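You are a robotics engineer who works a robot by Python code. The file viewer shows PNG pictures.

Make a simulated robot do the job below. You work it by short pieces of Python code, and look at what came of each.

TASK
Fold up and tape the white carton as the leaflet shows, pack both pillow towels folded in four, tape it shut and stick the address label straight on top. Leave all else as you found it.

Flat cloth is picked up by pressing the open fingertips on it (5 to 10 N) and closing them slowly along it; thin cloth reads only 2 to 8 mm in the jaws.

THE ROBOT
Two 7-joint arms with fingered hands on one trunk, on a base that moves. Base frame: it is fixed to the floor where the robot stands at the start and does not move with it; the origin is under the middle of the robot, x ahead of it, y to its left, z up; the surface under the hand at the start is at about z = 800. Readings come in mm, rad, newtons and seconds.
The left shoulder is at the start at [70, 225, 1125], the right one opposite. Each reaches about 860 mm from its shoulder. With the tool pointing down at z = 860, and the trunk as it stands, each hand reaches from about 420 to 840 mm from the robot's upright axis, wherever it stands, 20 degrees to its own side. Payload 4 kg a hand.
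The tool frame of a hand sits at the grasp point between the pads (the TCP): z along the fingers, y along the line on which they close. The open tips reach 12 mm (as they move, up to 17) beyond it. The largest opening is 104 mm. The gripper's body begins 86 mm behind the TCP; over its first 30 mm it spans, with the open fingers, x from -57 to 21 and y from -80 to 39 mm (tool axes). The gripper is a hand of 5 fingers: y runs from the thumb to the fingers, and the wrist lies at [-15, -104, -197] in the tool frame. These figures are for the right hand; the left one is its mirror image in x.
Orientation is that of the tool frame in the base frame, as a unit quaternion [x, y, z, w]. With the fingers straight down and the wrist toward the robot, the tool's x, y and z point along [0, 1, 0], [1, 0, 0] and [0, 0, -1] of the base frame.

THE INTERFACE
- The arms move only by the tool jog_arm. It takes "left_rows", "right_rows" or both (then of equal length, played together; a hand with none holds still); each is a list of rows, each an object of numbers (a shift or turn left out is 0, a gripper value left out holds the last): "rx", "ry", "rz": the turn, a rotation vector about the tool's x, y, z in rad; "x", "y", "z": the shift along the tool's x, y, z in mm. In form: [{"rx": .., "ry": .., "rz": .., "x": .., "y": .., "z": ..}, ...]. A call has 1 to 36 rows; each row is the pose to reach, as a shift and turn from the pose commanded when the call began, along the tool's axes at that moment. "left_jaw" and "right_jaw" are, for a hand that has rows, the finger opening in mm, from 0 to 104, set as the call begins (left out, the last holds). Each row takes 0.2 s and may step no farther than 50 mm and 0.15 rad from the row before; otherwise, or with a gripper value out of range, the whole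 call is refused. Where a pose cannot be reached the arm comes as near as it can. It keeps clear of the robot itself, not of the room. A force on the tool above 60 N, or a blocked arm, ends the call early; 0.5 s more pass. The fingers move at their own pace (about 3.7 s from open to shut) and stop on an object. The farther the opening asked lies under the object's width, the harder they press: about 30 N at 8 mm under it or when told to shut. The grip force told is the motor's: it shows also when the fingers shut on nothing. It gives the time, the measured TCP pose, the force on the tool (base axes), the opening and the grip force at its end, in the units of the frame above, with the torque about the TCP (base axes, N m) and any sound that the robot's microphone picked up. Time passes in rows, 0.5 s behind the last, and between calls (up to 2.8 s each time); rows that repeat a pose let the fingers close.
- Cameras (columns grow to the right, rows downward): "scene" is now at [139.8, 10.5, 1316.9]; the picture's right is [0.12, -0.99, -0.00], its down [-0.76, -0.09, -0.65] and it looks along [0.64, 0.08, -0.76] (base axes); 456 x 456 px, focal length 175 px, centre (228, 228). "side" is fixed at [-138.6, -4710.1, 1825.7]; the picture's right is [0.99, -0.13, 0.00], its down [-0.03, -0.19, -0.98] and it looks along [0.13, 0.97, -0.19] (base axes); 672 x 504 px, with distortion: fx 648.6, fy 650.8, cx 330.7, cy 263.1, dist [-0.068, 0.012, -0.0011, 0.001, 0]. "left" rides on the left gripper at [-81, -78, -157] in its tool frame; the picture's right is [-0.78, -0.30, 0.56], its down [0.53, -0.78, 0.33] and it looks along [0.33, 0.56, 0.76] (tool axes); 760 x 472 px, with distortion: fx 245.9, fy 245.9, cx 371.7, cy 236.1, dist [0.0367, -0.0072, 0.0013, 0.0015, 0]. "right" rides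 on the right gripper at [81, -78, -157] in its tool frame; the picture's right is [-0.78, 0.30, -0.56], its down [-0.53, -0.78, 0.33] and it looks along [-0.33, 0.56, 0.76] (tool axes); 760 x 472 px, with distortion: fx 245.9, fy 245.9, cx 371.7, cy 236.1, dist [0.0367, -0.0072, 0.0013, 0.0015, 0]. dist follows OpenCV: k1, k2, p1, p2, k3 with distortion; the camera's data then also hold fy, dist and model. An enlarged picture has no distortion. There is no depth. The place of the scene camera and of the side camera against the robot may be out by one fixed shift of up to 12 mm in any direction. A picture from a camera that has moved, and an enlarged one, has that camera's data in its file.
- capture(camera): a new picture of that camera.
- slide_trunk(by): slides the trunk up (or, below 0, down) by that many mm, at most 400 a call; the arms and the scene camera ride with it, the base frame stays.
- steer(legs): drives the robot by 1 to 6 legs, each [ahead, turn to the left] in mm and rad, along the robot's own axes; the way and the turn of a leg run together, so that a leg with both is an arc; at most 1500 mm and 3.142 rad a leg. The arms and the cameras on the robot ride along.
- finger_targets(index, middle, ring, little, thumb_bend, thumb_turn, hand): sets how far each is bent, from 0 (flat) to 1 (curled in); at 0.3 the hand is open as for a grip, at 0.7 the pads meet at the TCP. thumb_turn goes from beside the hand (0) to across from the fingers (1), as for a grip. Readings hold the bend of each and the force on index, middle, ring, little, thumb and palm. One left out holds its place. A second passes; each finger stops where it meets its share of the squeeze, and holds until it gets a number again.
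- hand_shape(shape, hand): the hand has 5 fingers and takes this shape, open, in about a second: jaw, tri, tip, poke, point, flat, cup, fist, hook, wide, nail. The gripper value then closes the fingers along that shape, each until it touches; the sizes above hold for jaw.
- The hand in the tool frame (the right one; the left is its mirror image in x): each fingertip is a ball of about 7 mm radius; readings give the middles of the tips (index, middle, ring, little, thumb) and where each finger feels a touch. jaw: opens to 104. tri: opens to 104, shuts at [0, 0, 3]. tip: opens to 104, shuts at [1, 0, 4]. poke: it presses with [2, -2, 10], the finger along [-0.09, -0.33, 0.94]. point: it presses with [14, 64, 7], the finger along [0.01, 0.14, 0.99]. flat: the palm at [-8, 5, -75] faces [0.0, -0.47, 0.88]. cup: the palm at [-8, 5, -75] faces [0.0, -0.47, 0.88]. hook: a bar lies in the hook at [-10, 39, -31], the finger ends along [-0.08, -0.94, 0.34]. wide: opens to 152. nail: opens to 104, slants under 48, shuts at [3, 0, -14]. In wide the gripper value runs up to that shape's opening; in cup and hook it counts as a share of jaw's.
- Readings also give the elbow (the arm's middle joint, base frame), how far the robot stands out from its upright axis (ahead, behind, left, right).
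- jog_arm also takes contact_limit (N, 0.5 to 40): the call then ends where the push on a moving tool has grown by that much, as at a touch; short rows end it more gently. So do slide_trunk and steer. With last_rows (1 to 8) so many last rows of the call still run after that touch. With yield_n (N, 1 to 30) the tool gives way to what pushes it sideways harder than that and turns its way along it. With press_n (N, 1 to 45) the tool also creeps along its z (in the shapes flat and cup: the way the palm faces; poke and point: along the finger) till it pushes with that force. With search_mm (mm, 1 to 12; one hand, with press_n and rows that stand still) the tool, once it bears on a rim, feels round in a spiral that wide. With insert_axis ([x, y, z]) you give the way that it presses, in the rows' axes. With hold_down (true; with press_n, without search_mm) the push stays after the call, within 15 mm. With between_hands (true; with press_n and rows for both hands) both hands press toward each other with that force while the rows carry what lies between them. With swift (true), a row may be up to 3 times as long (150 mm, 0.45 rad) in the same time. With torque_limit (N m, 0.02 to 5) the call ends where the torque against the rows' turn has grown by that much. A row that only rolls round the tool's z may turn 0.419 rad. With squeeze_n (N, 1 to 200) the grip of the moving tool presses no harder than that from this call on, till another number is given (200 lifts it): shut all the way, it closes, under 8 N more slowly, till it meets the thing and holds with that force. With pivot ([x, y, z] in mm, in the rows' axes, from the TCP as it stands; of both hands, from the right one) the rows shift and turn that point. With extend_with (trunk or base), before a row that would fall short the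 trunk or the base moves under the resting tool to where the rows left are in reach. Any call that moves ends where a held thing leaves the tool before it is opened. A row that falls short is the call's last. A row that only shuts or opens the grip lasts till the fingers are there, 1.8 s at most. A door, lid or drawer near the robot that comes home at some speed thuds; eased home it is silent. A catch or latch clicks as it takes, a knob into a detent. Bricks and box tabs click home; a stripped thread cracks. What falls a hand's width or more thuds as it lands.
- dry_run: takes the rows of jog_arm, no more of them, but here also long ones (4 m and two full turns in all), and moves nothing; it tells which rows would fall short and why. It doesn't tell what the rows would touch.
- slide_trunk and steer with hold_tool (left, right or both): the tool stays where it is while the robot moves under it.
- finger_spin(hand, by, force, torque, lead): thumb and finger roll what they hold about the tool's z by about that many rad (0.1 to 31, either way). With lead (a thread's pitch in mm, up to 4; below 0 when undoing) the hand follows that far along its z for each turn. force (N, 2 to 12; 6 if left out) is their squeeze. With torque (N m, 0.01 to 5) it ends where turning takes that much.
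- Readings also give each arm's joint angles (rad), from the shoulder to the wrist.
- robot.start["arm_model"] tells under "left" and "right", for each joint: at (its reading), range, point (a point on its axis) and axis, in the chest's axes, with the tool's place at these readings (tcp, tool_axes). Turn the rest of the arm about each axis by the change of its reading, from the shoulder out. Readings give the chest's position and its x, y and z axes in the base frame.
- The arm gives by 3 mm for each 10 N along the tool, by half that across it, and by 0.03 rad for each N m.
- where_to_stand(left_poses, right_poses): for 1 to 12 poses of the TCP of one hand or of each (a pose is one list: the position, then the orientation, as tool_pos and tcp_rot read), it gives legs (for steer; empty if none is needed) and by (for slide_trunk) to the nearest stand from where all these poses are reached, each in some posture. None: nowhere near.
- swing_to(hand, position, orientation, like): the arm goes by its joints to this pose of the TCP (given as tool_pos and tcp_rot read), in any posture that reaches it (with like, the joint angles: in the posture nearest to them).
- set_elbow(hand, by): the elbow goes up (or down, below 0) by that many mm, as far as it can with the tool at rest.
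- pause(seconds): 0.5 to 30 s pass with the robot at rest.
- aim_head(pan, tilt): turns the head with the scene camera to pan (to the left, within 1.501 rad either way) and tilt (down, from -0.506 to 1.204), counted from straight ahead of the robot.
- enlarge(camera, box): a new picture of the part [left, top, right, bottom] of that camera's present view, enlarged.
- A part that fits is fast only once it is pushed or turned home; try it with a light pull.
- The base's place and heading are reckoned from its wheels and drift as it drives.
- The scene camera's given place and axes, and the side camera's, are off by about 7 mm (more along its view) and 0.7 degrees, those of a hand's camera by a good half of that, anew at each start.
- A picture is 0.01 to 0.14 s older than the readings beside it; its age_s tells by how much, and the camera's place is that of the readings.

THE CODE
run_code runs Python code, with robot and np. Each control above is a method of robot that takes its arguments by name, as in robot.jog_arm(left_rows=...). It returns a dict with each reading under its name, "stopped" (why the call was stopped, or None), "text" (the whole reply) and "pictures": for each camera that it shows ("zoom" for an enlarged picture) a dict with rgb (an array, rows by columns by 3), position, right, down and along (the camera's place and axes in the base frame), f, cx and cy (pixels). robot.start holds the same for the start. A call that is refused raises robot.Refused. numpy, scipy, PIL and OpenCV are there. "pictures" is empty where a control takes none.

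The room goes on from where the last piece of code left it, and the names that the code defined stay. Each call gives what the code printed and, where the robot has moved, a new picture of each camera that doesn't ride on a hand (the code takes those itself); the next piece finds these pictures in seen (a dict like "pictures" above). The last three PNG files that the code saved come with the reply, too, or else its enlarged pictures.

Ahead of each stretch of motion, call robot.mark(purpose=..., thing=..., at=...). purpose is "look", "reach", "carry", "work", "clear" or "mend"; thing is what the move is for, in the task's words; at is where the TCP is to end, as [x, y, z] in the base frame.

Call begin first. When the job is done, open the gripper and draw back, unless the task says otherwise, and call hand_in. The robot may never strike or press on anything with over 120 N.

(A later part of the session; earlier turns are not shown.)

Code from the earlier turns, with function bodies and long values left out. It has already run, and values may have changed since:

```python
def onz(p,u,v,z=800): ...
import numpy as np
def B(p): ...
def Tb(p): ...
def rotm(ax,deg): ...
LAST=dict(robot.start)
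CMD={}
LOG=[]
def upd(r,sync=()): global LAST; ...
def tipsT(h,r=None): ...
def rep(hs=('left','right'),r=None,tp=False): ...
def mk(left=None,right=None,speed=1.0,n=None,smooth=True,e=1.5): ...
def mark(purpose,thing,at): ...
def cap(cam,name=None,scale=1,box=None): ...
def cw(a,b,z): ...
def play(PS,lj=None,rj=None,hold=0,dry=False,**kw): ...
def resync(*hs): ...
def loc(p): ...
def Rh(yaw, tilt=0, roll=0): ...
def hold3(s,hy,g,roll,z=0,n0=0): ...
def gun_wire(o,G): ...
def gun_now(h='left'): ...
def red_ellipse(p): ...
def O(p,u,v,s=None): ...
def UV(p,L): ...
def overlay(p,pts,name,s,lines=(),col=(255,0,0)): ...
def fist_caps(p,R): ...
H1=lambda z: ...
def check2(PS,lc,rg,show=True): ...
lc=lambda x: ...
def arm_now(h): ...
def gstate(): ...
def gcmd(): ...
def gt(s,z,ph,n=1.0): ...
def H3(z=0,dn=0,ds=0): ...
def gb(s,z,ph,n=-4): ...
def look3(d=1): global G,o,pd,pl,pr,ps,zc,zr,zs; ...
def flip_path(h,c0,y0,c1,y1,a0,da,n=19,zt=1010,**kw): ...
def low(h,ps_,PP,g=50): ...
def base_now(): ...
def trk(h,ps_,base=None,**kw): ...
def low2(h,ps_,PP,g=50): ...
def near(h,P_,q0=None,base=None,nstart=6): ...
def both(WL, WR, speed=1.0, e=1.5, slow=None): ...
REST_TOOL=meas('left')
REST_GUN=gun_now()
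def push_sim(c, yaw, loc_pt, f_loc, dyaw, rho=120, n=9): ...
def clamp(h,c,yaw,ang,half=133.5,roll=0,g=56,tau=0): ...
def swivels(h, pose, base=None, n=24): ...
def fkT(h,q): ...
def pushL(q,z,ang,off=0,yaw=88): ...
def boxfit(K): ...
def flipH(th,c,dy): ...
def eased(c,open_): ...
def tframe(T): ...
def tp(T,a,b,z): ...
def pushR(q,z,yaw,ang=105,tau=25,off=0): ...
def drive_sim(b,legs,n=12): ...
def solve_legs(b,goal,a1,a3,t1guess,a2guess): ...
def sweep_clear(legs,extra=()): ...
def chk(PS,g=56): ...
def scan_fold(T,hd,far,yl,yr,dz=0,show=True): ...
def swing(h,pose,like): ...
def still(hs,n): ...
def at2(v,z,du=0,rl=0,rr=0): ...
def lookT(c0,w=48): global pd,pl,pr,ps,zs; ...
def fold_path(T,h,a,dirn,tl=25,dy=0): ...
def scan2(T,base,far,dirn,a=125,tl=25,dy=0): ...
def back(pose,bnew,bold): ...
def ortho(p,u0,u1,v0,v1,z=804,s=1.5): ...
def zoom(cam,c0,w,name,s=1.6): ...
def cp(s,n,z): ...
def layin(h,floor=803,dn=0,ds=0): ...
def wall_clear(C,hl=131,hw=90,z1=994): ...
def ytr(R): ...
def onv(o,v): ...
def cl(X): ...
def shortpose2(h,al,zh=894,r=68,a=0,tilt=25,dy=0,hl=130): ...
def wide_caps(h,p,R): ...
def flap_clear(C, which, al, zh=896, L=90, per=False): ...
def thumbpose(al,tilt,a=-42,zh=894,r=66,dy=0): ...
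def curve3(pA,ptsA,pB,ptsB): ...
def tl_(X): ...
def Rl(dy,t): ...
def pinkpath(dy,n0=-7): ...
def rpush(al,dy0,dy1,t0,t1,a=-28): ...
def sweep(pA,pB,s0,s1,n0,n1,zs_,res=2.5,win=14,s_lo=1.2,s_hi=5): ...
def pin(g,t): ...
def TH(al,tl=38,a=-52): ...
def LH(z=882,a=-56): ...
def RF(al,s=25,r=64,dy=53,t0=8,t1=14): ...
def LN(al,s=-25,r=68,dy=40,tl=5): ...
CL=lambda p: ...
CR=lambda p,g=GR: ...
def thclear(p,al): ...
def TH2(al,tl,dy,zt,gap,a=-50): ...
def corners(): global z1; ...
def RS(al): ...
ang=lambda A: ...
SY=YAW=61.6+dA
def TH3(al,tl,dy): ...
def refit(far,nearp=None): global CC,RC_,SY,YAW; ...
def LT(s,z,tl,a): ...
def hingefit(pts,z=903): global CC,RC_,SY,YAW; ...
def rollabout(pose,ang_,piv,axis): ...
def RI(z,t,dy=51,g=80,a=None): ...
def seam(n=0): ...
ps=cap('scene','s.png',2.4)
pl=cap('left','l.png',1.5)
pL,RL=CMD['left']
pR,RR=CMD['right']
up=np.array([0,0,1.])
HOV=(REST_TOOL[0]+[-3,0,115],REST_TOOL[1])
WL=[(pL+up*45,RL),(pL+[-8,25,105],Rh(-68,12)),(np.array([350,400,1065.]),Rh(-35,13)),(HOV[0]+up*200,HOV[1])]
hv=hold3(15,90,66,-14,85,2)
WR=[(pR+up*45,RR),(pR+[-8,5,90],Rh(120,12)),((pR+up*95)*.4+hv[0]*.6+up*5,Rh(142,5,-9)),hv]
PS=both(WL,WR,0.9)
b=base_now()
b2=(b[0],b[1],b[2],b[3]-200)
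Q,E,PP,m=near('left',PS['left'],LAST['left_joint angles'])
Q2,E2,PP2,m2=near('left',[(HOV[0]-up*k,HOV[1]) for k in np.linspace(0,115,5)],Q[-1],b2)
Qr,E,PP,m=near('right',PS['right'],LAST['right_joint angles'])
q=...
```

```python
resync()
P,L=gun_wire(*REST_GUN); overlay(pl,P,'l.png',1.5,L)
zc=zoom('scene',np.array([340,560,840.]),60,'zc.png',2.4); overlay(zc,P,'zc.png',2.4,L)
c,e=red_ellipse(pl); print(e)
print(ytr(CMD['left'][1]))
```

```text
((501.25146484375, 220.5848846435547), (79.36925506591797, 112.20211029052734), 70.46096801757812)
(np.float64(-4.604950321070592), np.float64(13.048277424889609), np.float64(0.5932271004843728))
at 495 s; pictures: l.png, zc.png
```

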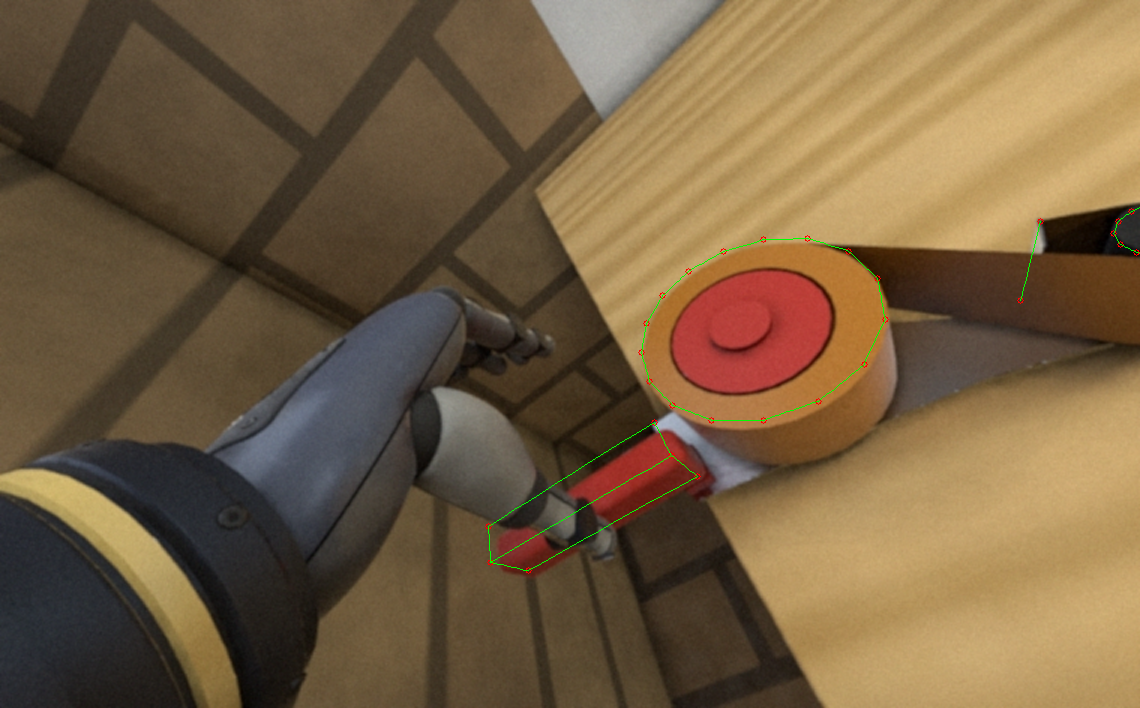

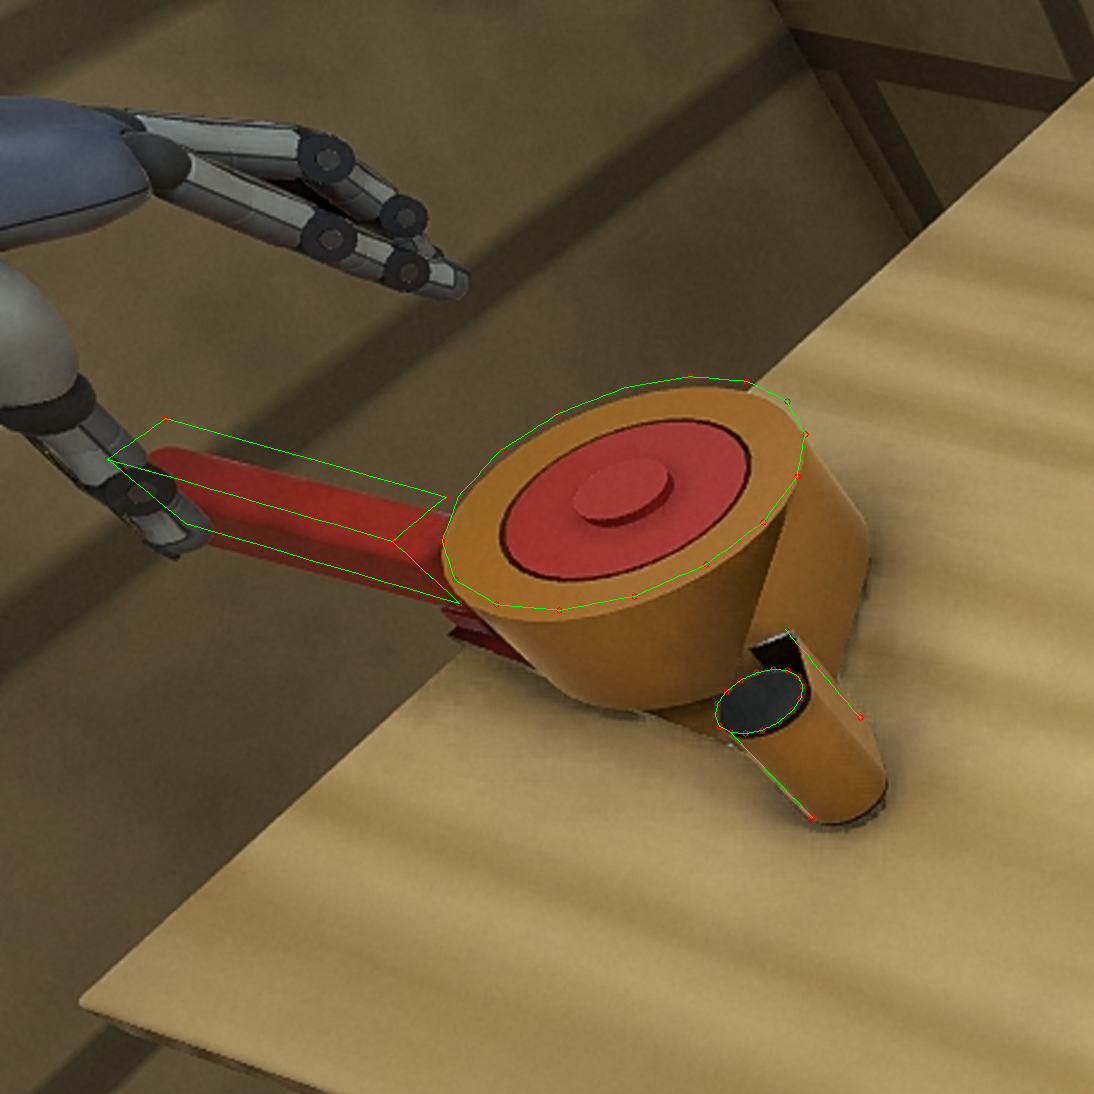

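```python
tgt=(REST_TOOL[0]+[-3,-1,3],REST_TOOL[1])
mark('reach','tape gun',tgt[0])
PS=mk([(tgt[0]+[0,0,50],tgt[1]),tgt],speed=0.55)
print(len(PS['left']))
play(PS); rep(('left',))
if not LAST['stopped'] and max(LAST['left_finger forces'])<12:
    upd(robot.finger_targets(index=1,middle=1,ring=1,little=1,thumb_bend=0.55,hand='left')); print(LAST['left_bend'],LAST['left_finger forces'],Tb(LAST['left_contact_force']))
pl=cap('left','l.png',1.5); zc=zoom('scene',np.array([340,560,840.]),60,'zc.png',2.4)
```

```text
7
t 497.1 stopped: None chest z 1077.1 {}
  left tcp [353.8 638.7 768.1] err [ 0.8 -0.5 -0.3] aerr 0.001 F [-1.9 -3.2  0.6] M [0.41, -0.11, 0.46] gap 96.6 grip 0.0 ff [0.0, 0.0, 0.1, 0.1, 0.3, 0.2]
    q [0.93, 1.46, -1.3, 1.4, 2.36, -0.48, -1.01] elb [ -57.  549. 1049.]
  >> left joints allow a turn about the tool's z of: [2.094, -0.175]
  >> stops so far: 1, the hardest at 68 N
[0.72, 0.75, 0.74, 0.71, 0.56, 0.99] [0.1, 0.0, 0.0, 0.0, 0.4, 0.1] [-1.8 -3.1  0.6]
at 498 s; pictures: scene, side, l.png, zc.png
```

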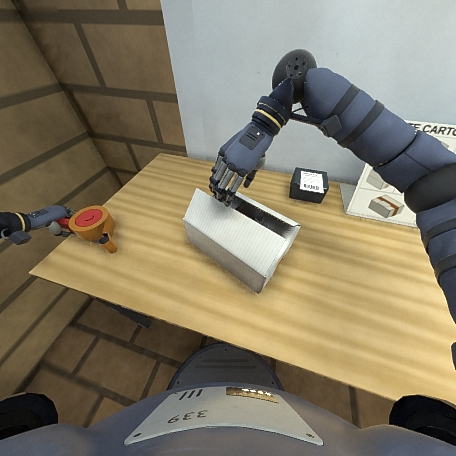

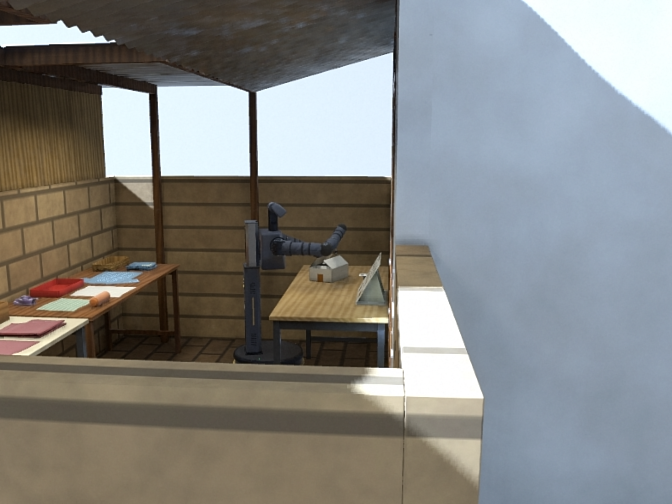

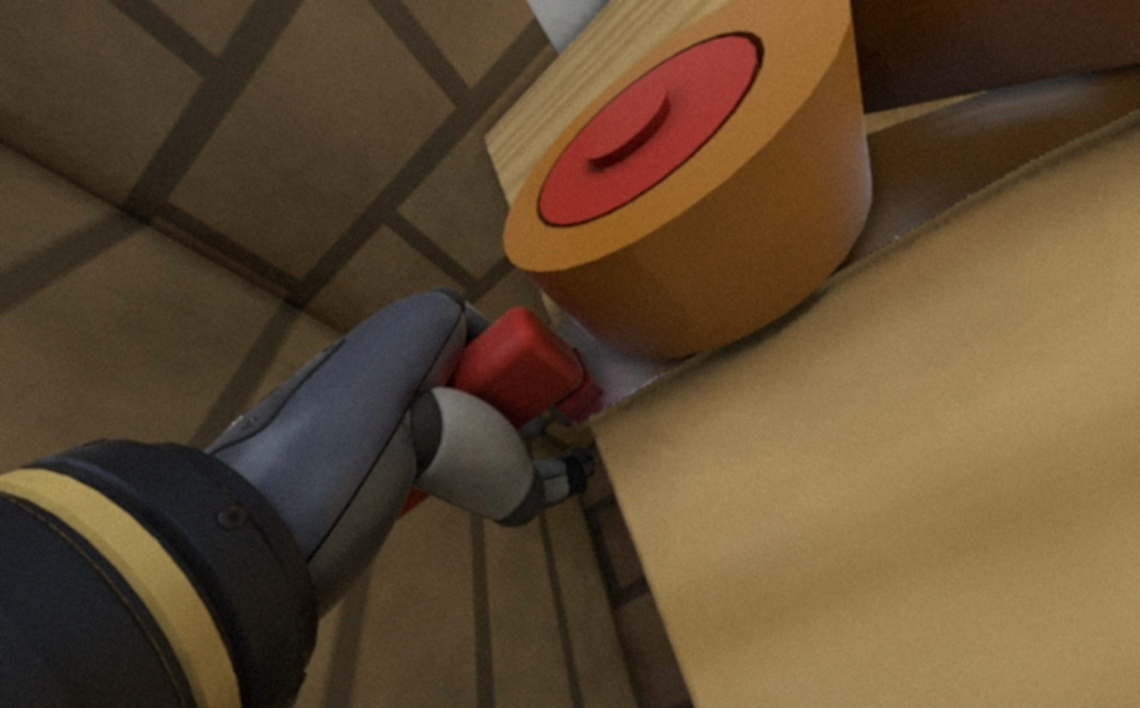

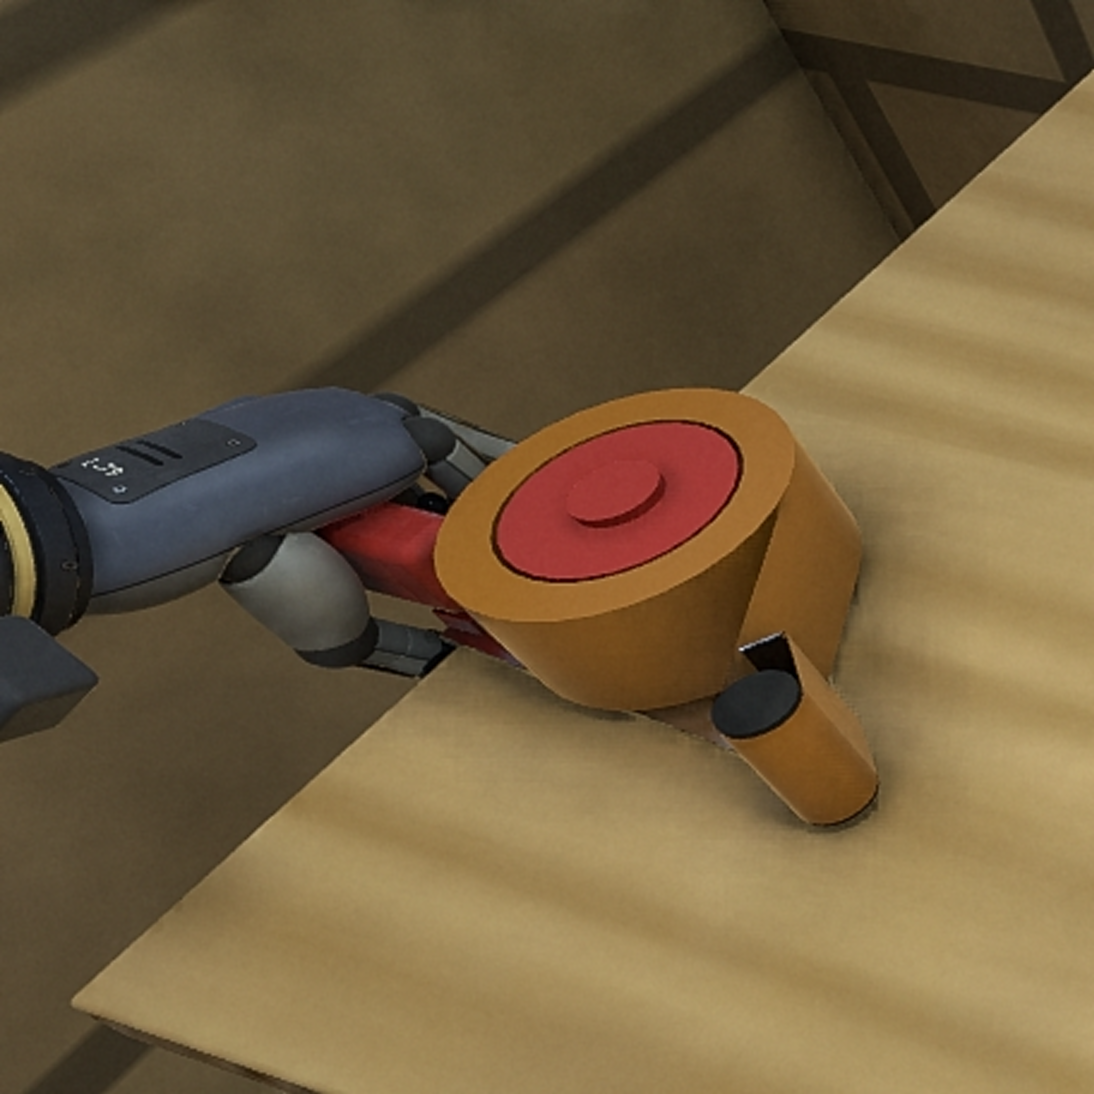

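```python
mark('reach','tape gun',tgt[0])
upd(robot.finger_targets(thumb_bend=0.95,hand='left')); print(LAST['left_bend'],LAST['left_finger forces'],Tb(LAST['left_contact_force']),Tb(LAST['left_wrist_torque']))
print(LOG[56]['left_bend'],LOG[56]['left_fingertips'],'\n',LAST['left_fingertips'])
pl=cap('left','l.png',1.5)
P,L=gun_wire(*gun_now()); overlay(pl,P,'l.png',1.5,L)
zc=zoom('scene',np.array([340,560,840.]),60,'zc.png',2.4); overlay(zc,P,'zc.png',2.4,L)
```

```text
[0.74, 0.93, 0.91, 0.84, 0.67, 1.0] [0.0, 2.9, 1.0, 0.0, 2.1, 2.8] [-1.9 -3.1  0.8] [ 0.4 -0.1  0.4]
[0.94, 0.94, 0.93, 0.91, 0.84, 1.0] [[-4.6, -11.6, -47.0], [9.1, -13.2, -46.5], [22.9, -18.8, -49.5], [33.4, -18.8, -49.0], [2.4, 8.4, -14.3]] 
 [[-6.1, 2.0, -2.5], [10.8, -17.2, -44.1], [22.9, -21.3, -45.2], [33.6, -19.1, -32.5], [-2.2, -4.7, -0.9]]
at 500 s; pictures: scene, side, l.png, zc.png
```

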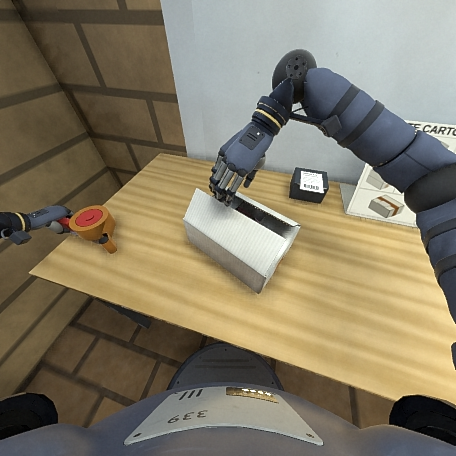

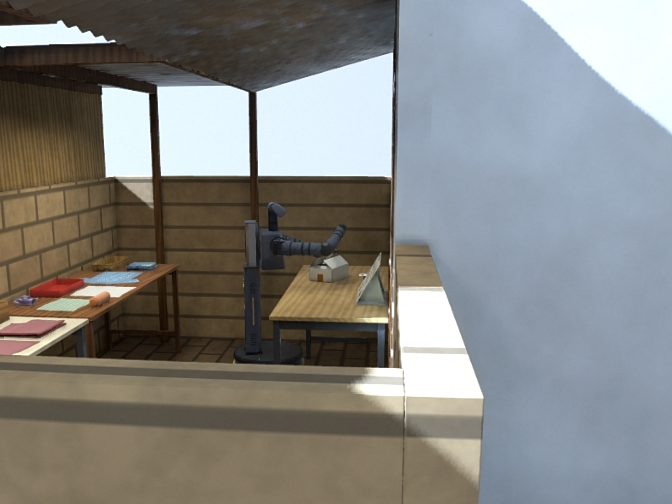

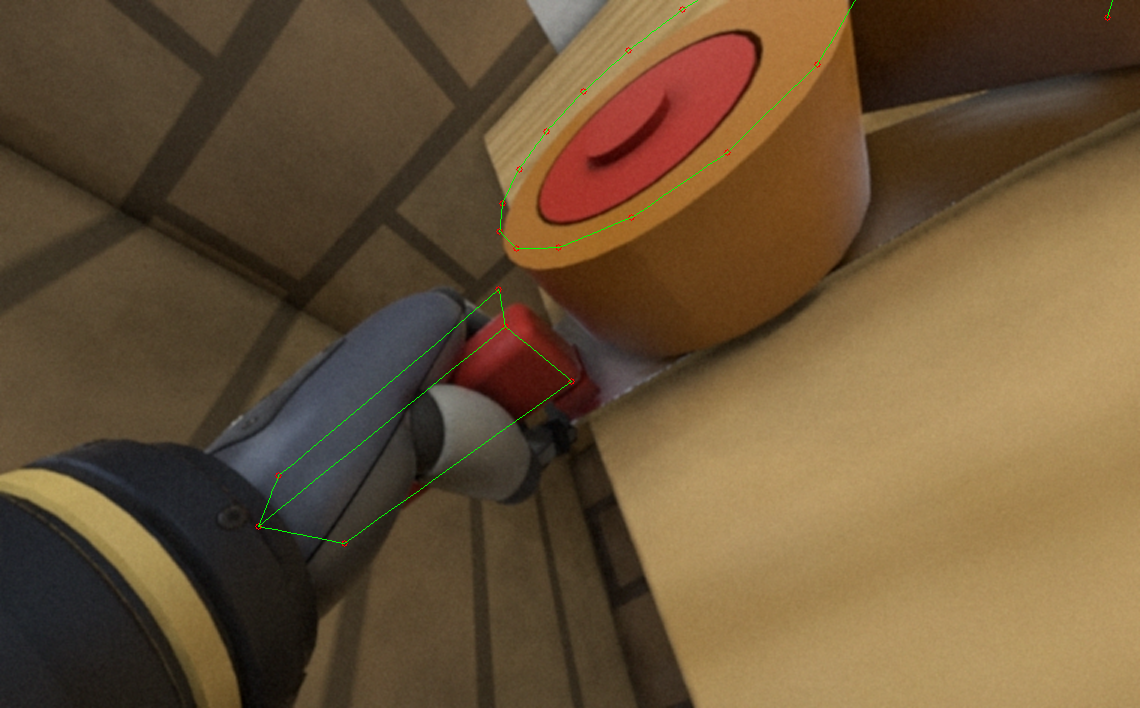

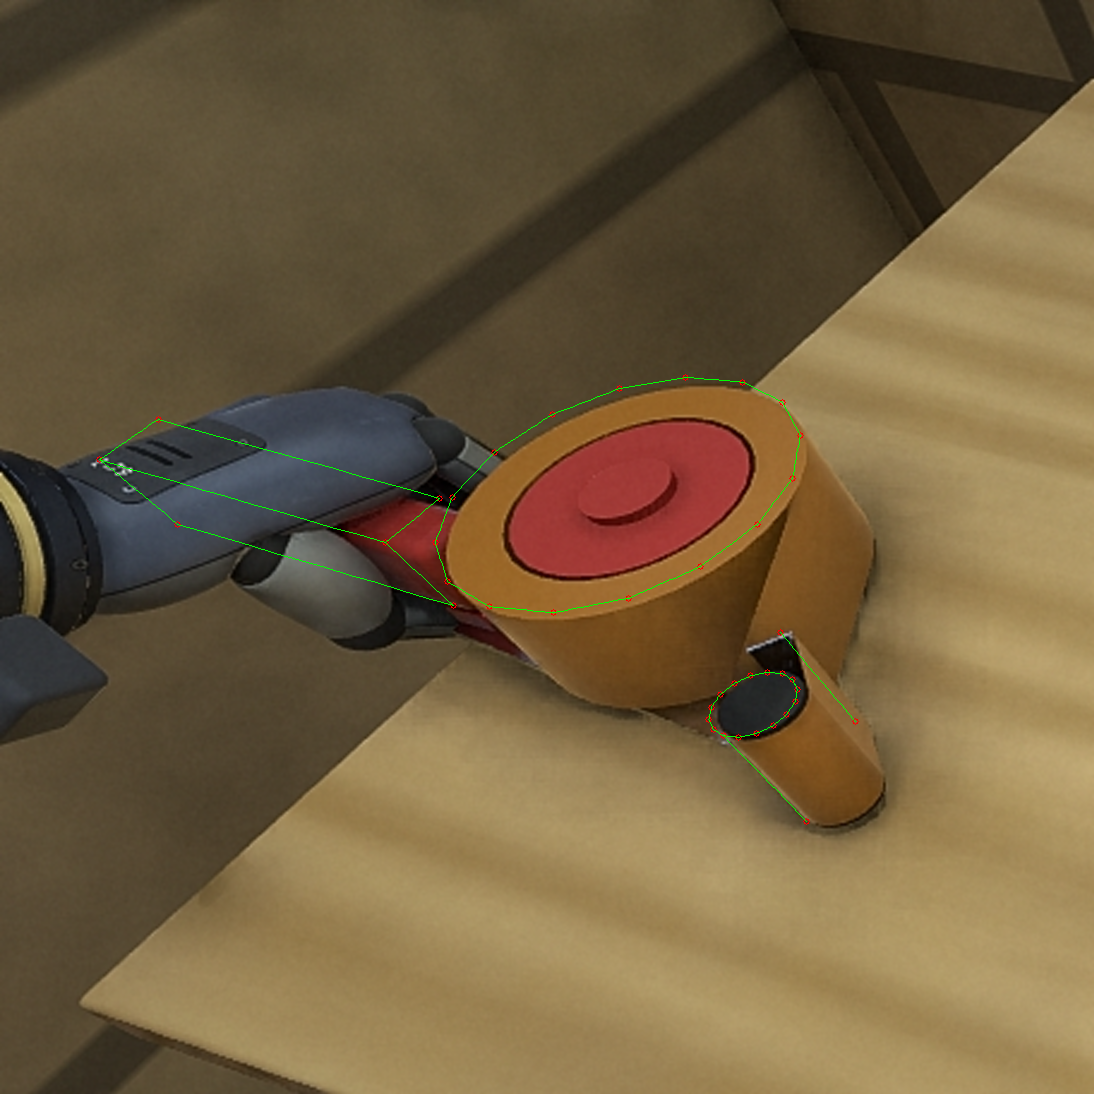

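```python
mark('mend','tape gun',tgt[0])
def fs(): print(LAST['left_bend'],LAST['left_finger forces'],Tb(LAST['left_contact_force']),np.round(Tb(LAST['left_wrist_torque']),2).tolist())
upd(robot.finger_targets(thumb_bend=0.35,hand='left')); fs()
upd(robot.finger_targets(index=1,middle=1,ring=1,little=1,hand='left')); fs()
if LAST['left_bend'][0]<0.9: upd(robot.pause(seconds=0.8)); fs()
```

```text
[0.84, 0.94, 0.93, 0.89, 0.35, 1.0] [0.0, 9.4, 13.0, 0.0, 0.1, 19.4] [-1.3 -1.7  1.3] [0.36, 0.02, 0.23]
[0.9, 0.94, 0.93, 0.91, 0.37, 1.0] [0.0, 6.7, 14.1, 12.6, 0.0, 23.7] [-1.  -1.7  1.2] [0.32, 0.05, 0.28]
at 502 s; pictures: scene, side
```

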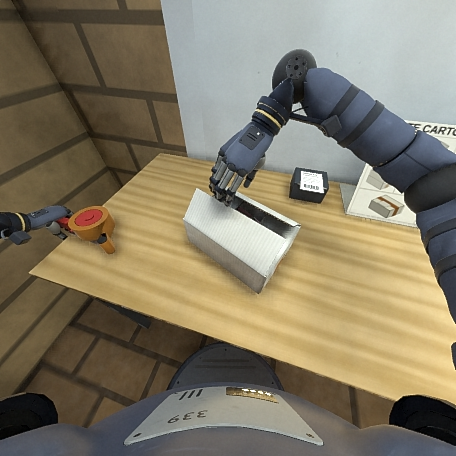

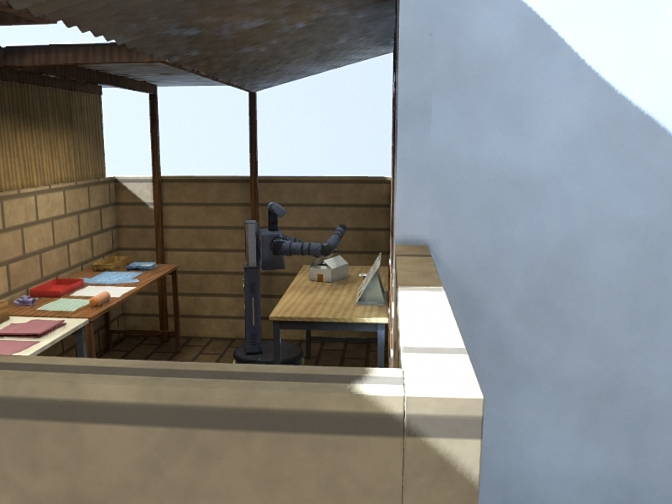

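```python
mark('reach','tape gun',tgt[0])
upd(robot.finger_targets(thumb_bend=0.95,hand='left')); fs()
if LAST['left_finger forces'][4]<10: upd(robot.pause(seconds=1.2)); fs()
print(LAST['left_fingertips'])
pl=cap('left','l.png',1.5)
P,L=gun_wire(*gun_now()); overlay(pl,P,'l.png',1.5,L)
zc=zoom('scene',np.array([340,560,840.]),60,'zc.png',2.4); overlay(zc,P,'zc.png',2.4,L)
```

```text
[0.93, 0.93, 0.92, 0.9, 0.79, 1.0] [19.5, 29.0, 13.2, 13.2, 26.5, 60.6] [-1.5 -2.3 -0.9] [0.59, -0.1, 0.21]
[[-4.8, -12.0, -46.3], [8.9, -11.2, -46.2], [23.6, -19.4, -48.1], [33.8, -19.4, -48.9], [5.5, 8.2, -11.7]]
at 504 s; pictures: scene, side, l.png, zc.png
```

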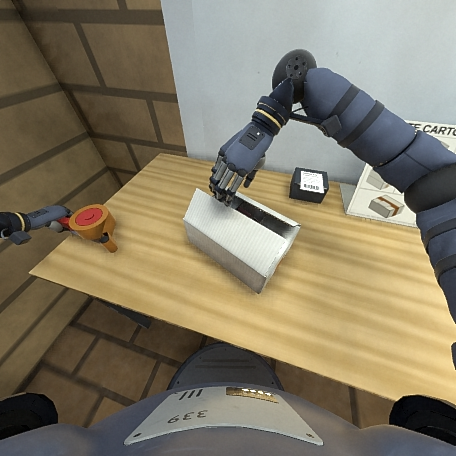

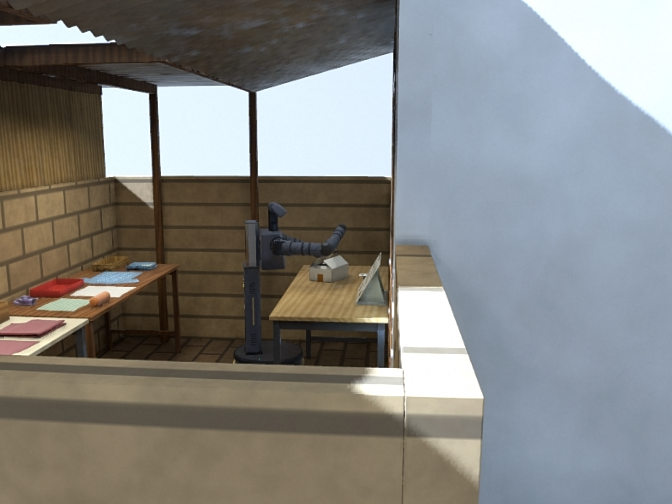

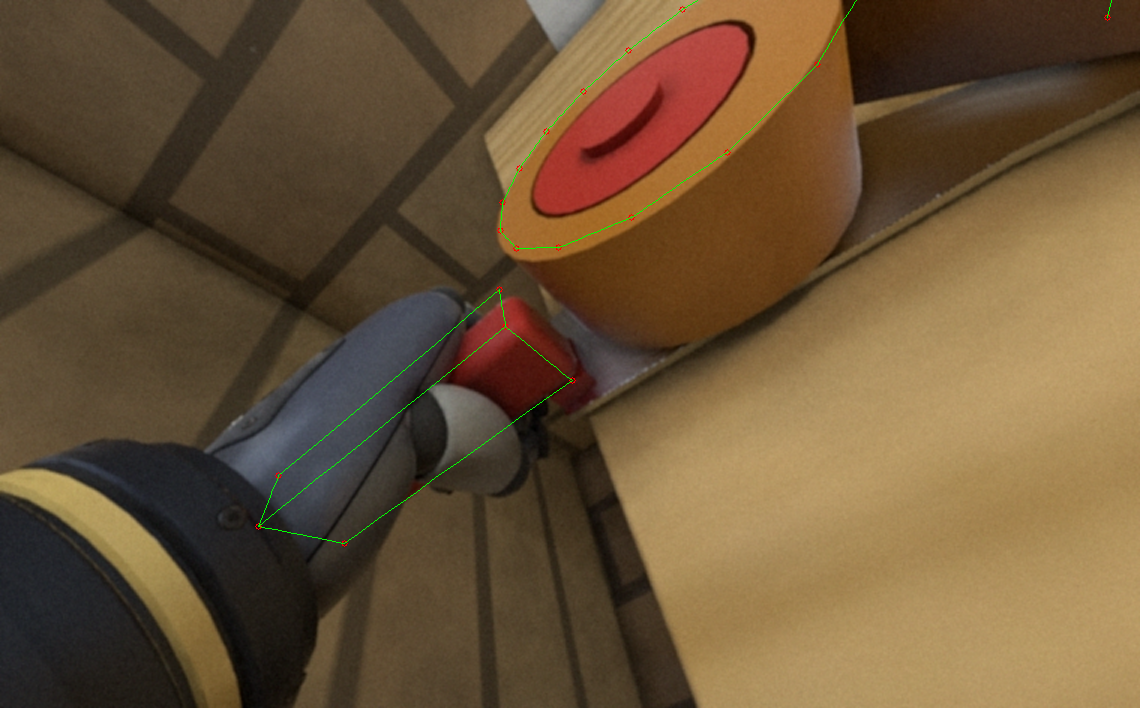

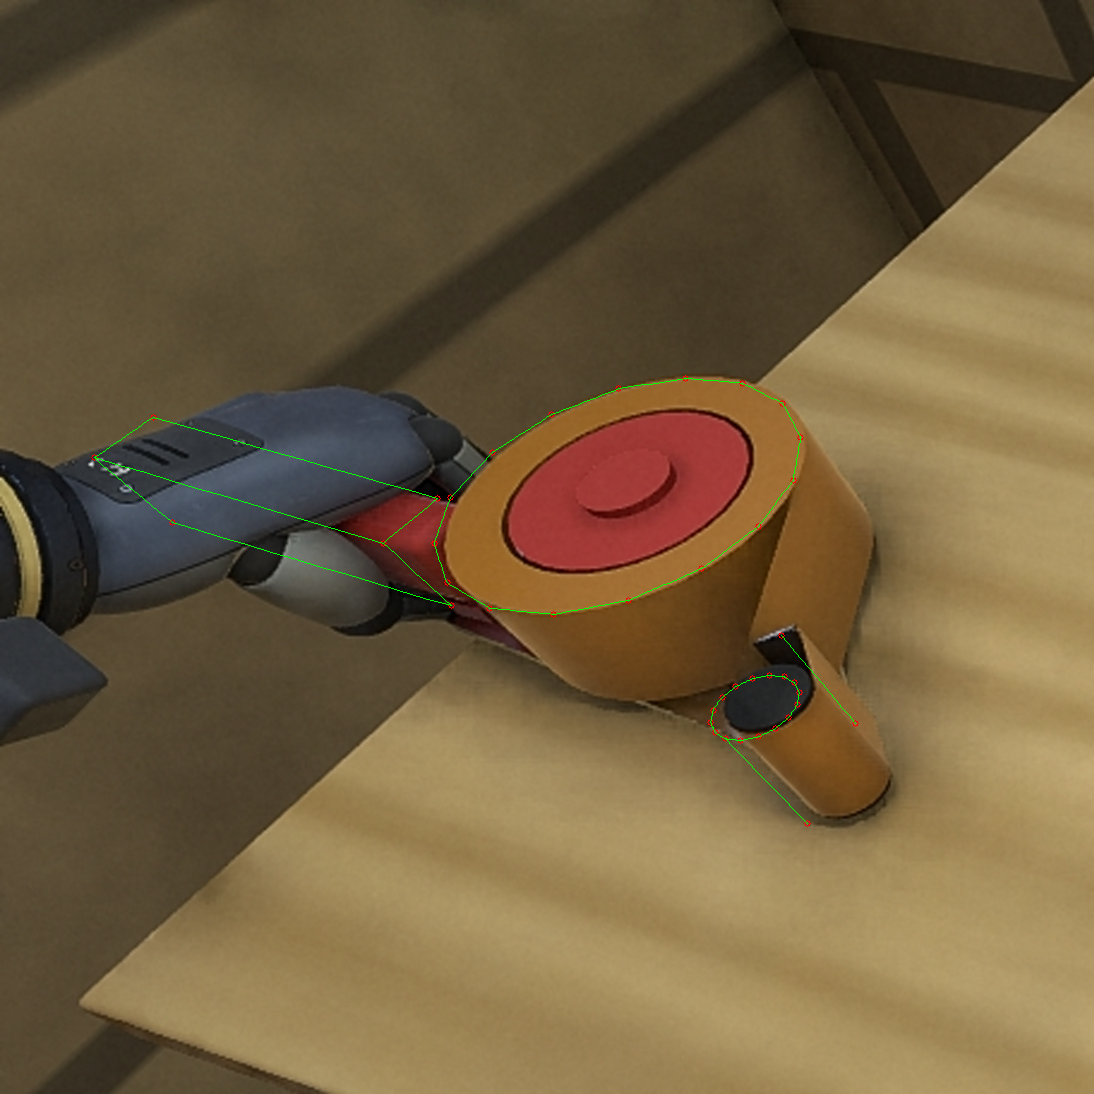

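```python
pr=cap('right'); 
def boxP(z=901): 
    P=[cw(a,s,zz) for zz in (z,800) for a,s in ((-92,-132),(92,-132),(92,132),(-92,132))]
    return np.array(P),[(0,1),(1,2),(2,3),(3,0),(4,5),(5,6),(6,7),(7,4),(0,4),(1,5),(2,6),(3,7)]
P,L=boxP(); overlay(pr,P,'r.png',1.5,L)
zc=zoom('scene',cw(0,0,880),75,'zc.png',2.4); overlay(zc,P,'zc.png',2.4,L)
```

```text
at 504 s; pictures: r.png, zc.png
```

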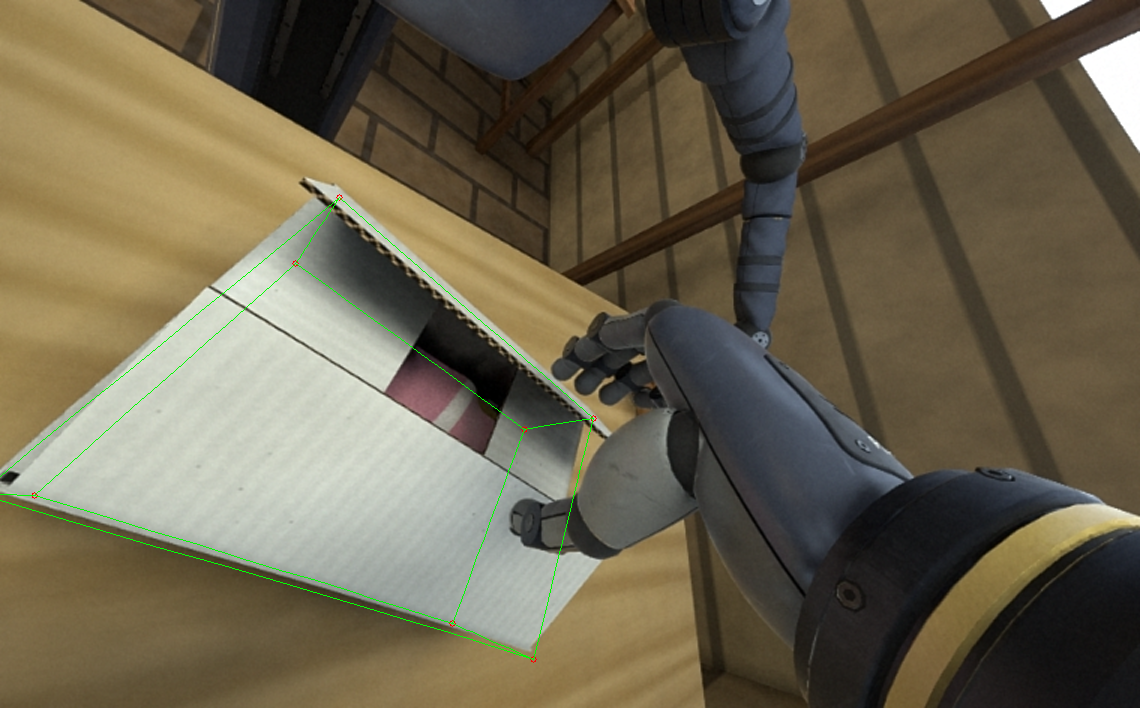

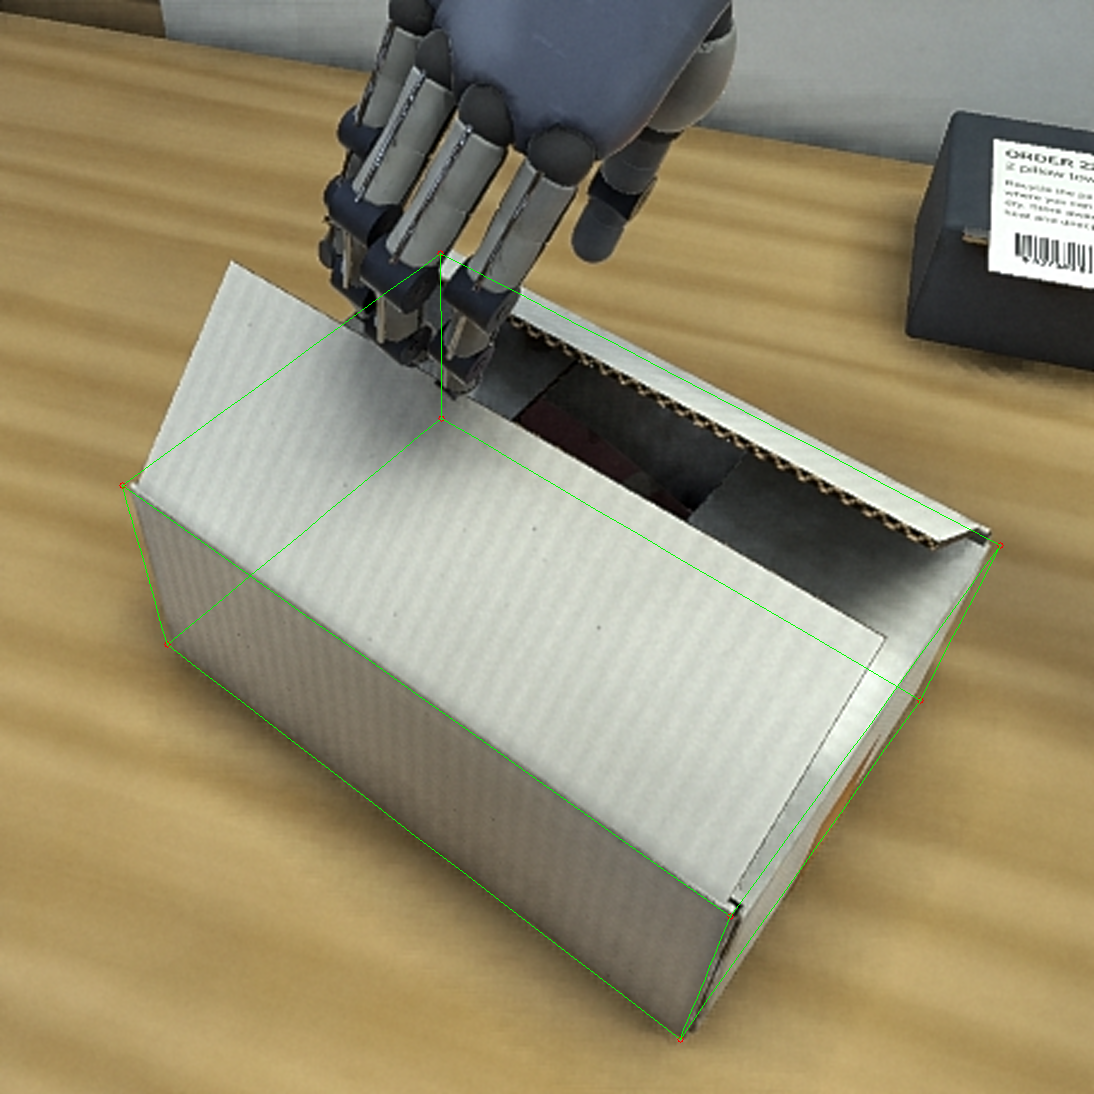

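```python
CC=cw(-1,-2.5,0)[:2]; SY=YAW=67.4; RC_=rotm('z',SY-90); R3=Rh(SY+24,25)
h0=hold3(15,90,80,-14,4,0)
mark('work','white carton',h0[0])
PS=mk(None,[hold3(15,90,80,-14,72,0),hold3(15,90,80,-14,40,0),h0],speed=0.3)
print(len(PS['right']))
play(PS,rj=80,contact_limit=16); rep(('right',),tp=True)
print([loc(t).round().tolist() for t in tipsT('right')])
pr=cap('right','r.png',1.5)
zs=zoom('side',cw(0,0,880),40,'zs.png',1.6)
```

```text
8
t 507.3 stopped: None chest z 1076.7 {}
  right tcp [438.4  94.4 923.6] err [-1.4  0.3  5.6] aerr 0.010 F [ 2.3 -3.1 13. ] M [0.45, 0.52, -0.17] gap 79.9 grip 0.0 ff [7.0, 0.0, 0.1, 0.0, 5.1, 0.0]
    q [1.41, 0.51, -1.23, 1.6, 2.06, -1.49, -1.43] elb [ 437. -267. 1036.]
    tips [[392.8, 108.7, 919.8], [400.0, 123.5, 923.2], [404.5, 137.8, 931.7], [409.1, 147.1, 950.4], [483.4, 77.9, 919.8]]
  >> right joints allow a turn about the tool's z of: [3.84, -1.92]
  >> stops so far: 1, the hardest at 68 N
[[-49.0, 13.0, 920.0], [-48.0, 29.0, 923.0], [-49.0, 44.0, 932.0], [-49.0, 54.0, 950.0], [46.0, 19.0, 920.0]]
at 507 s; pictures: scene, side, r.png, zs.png
```

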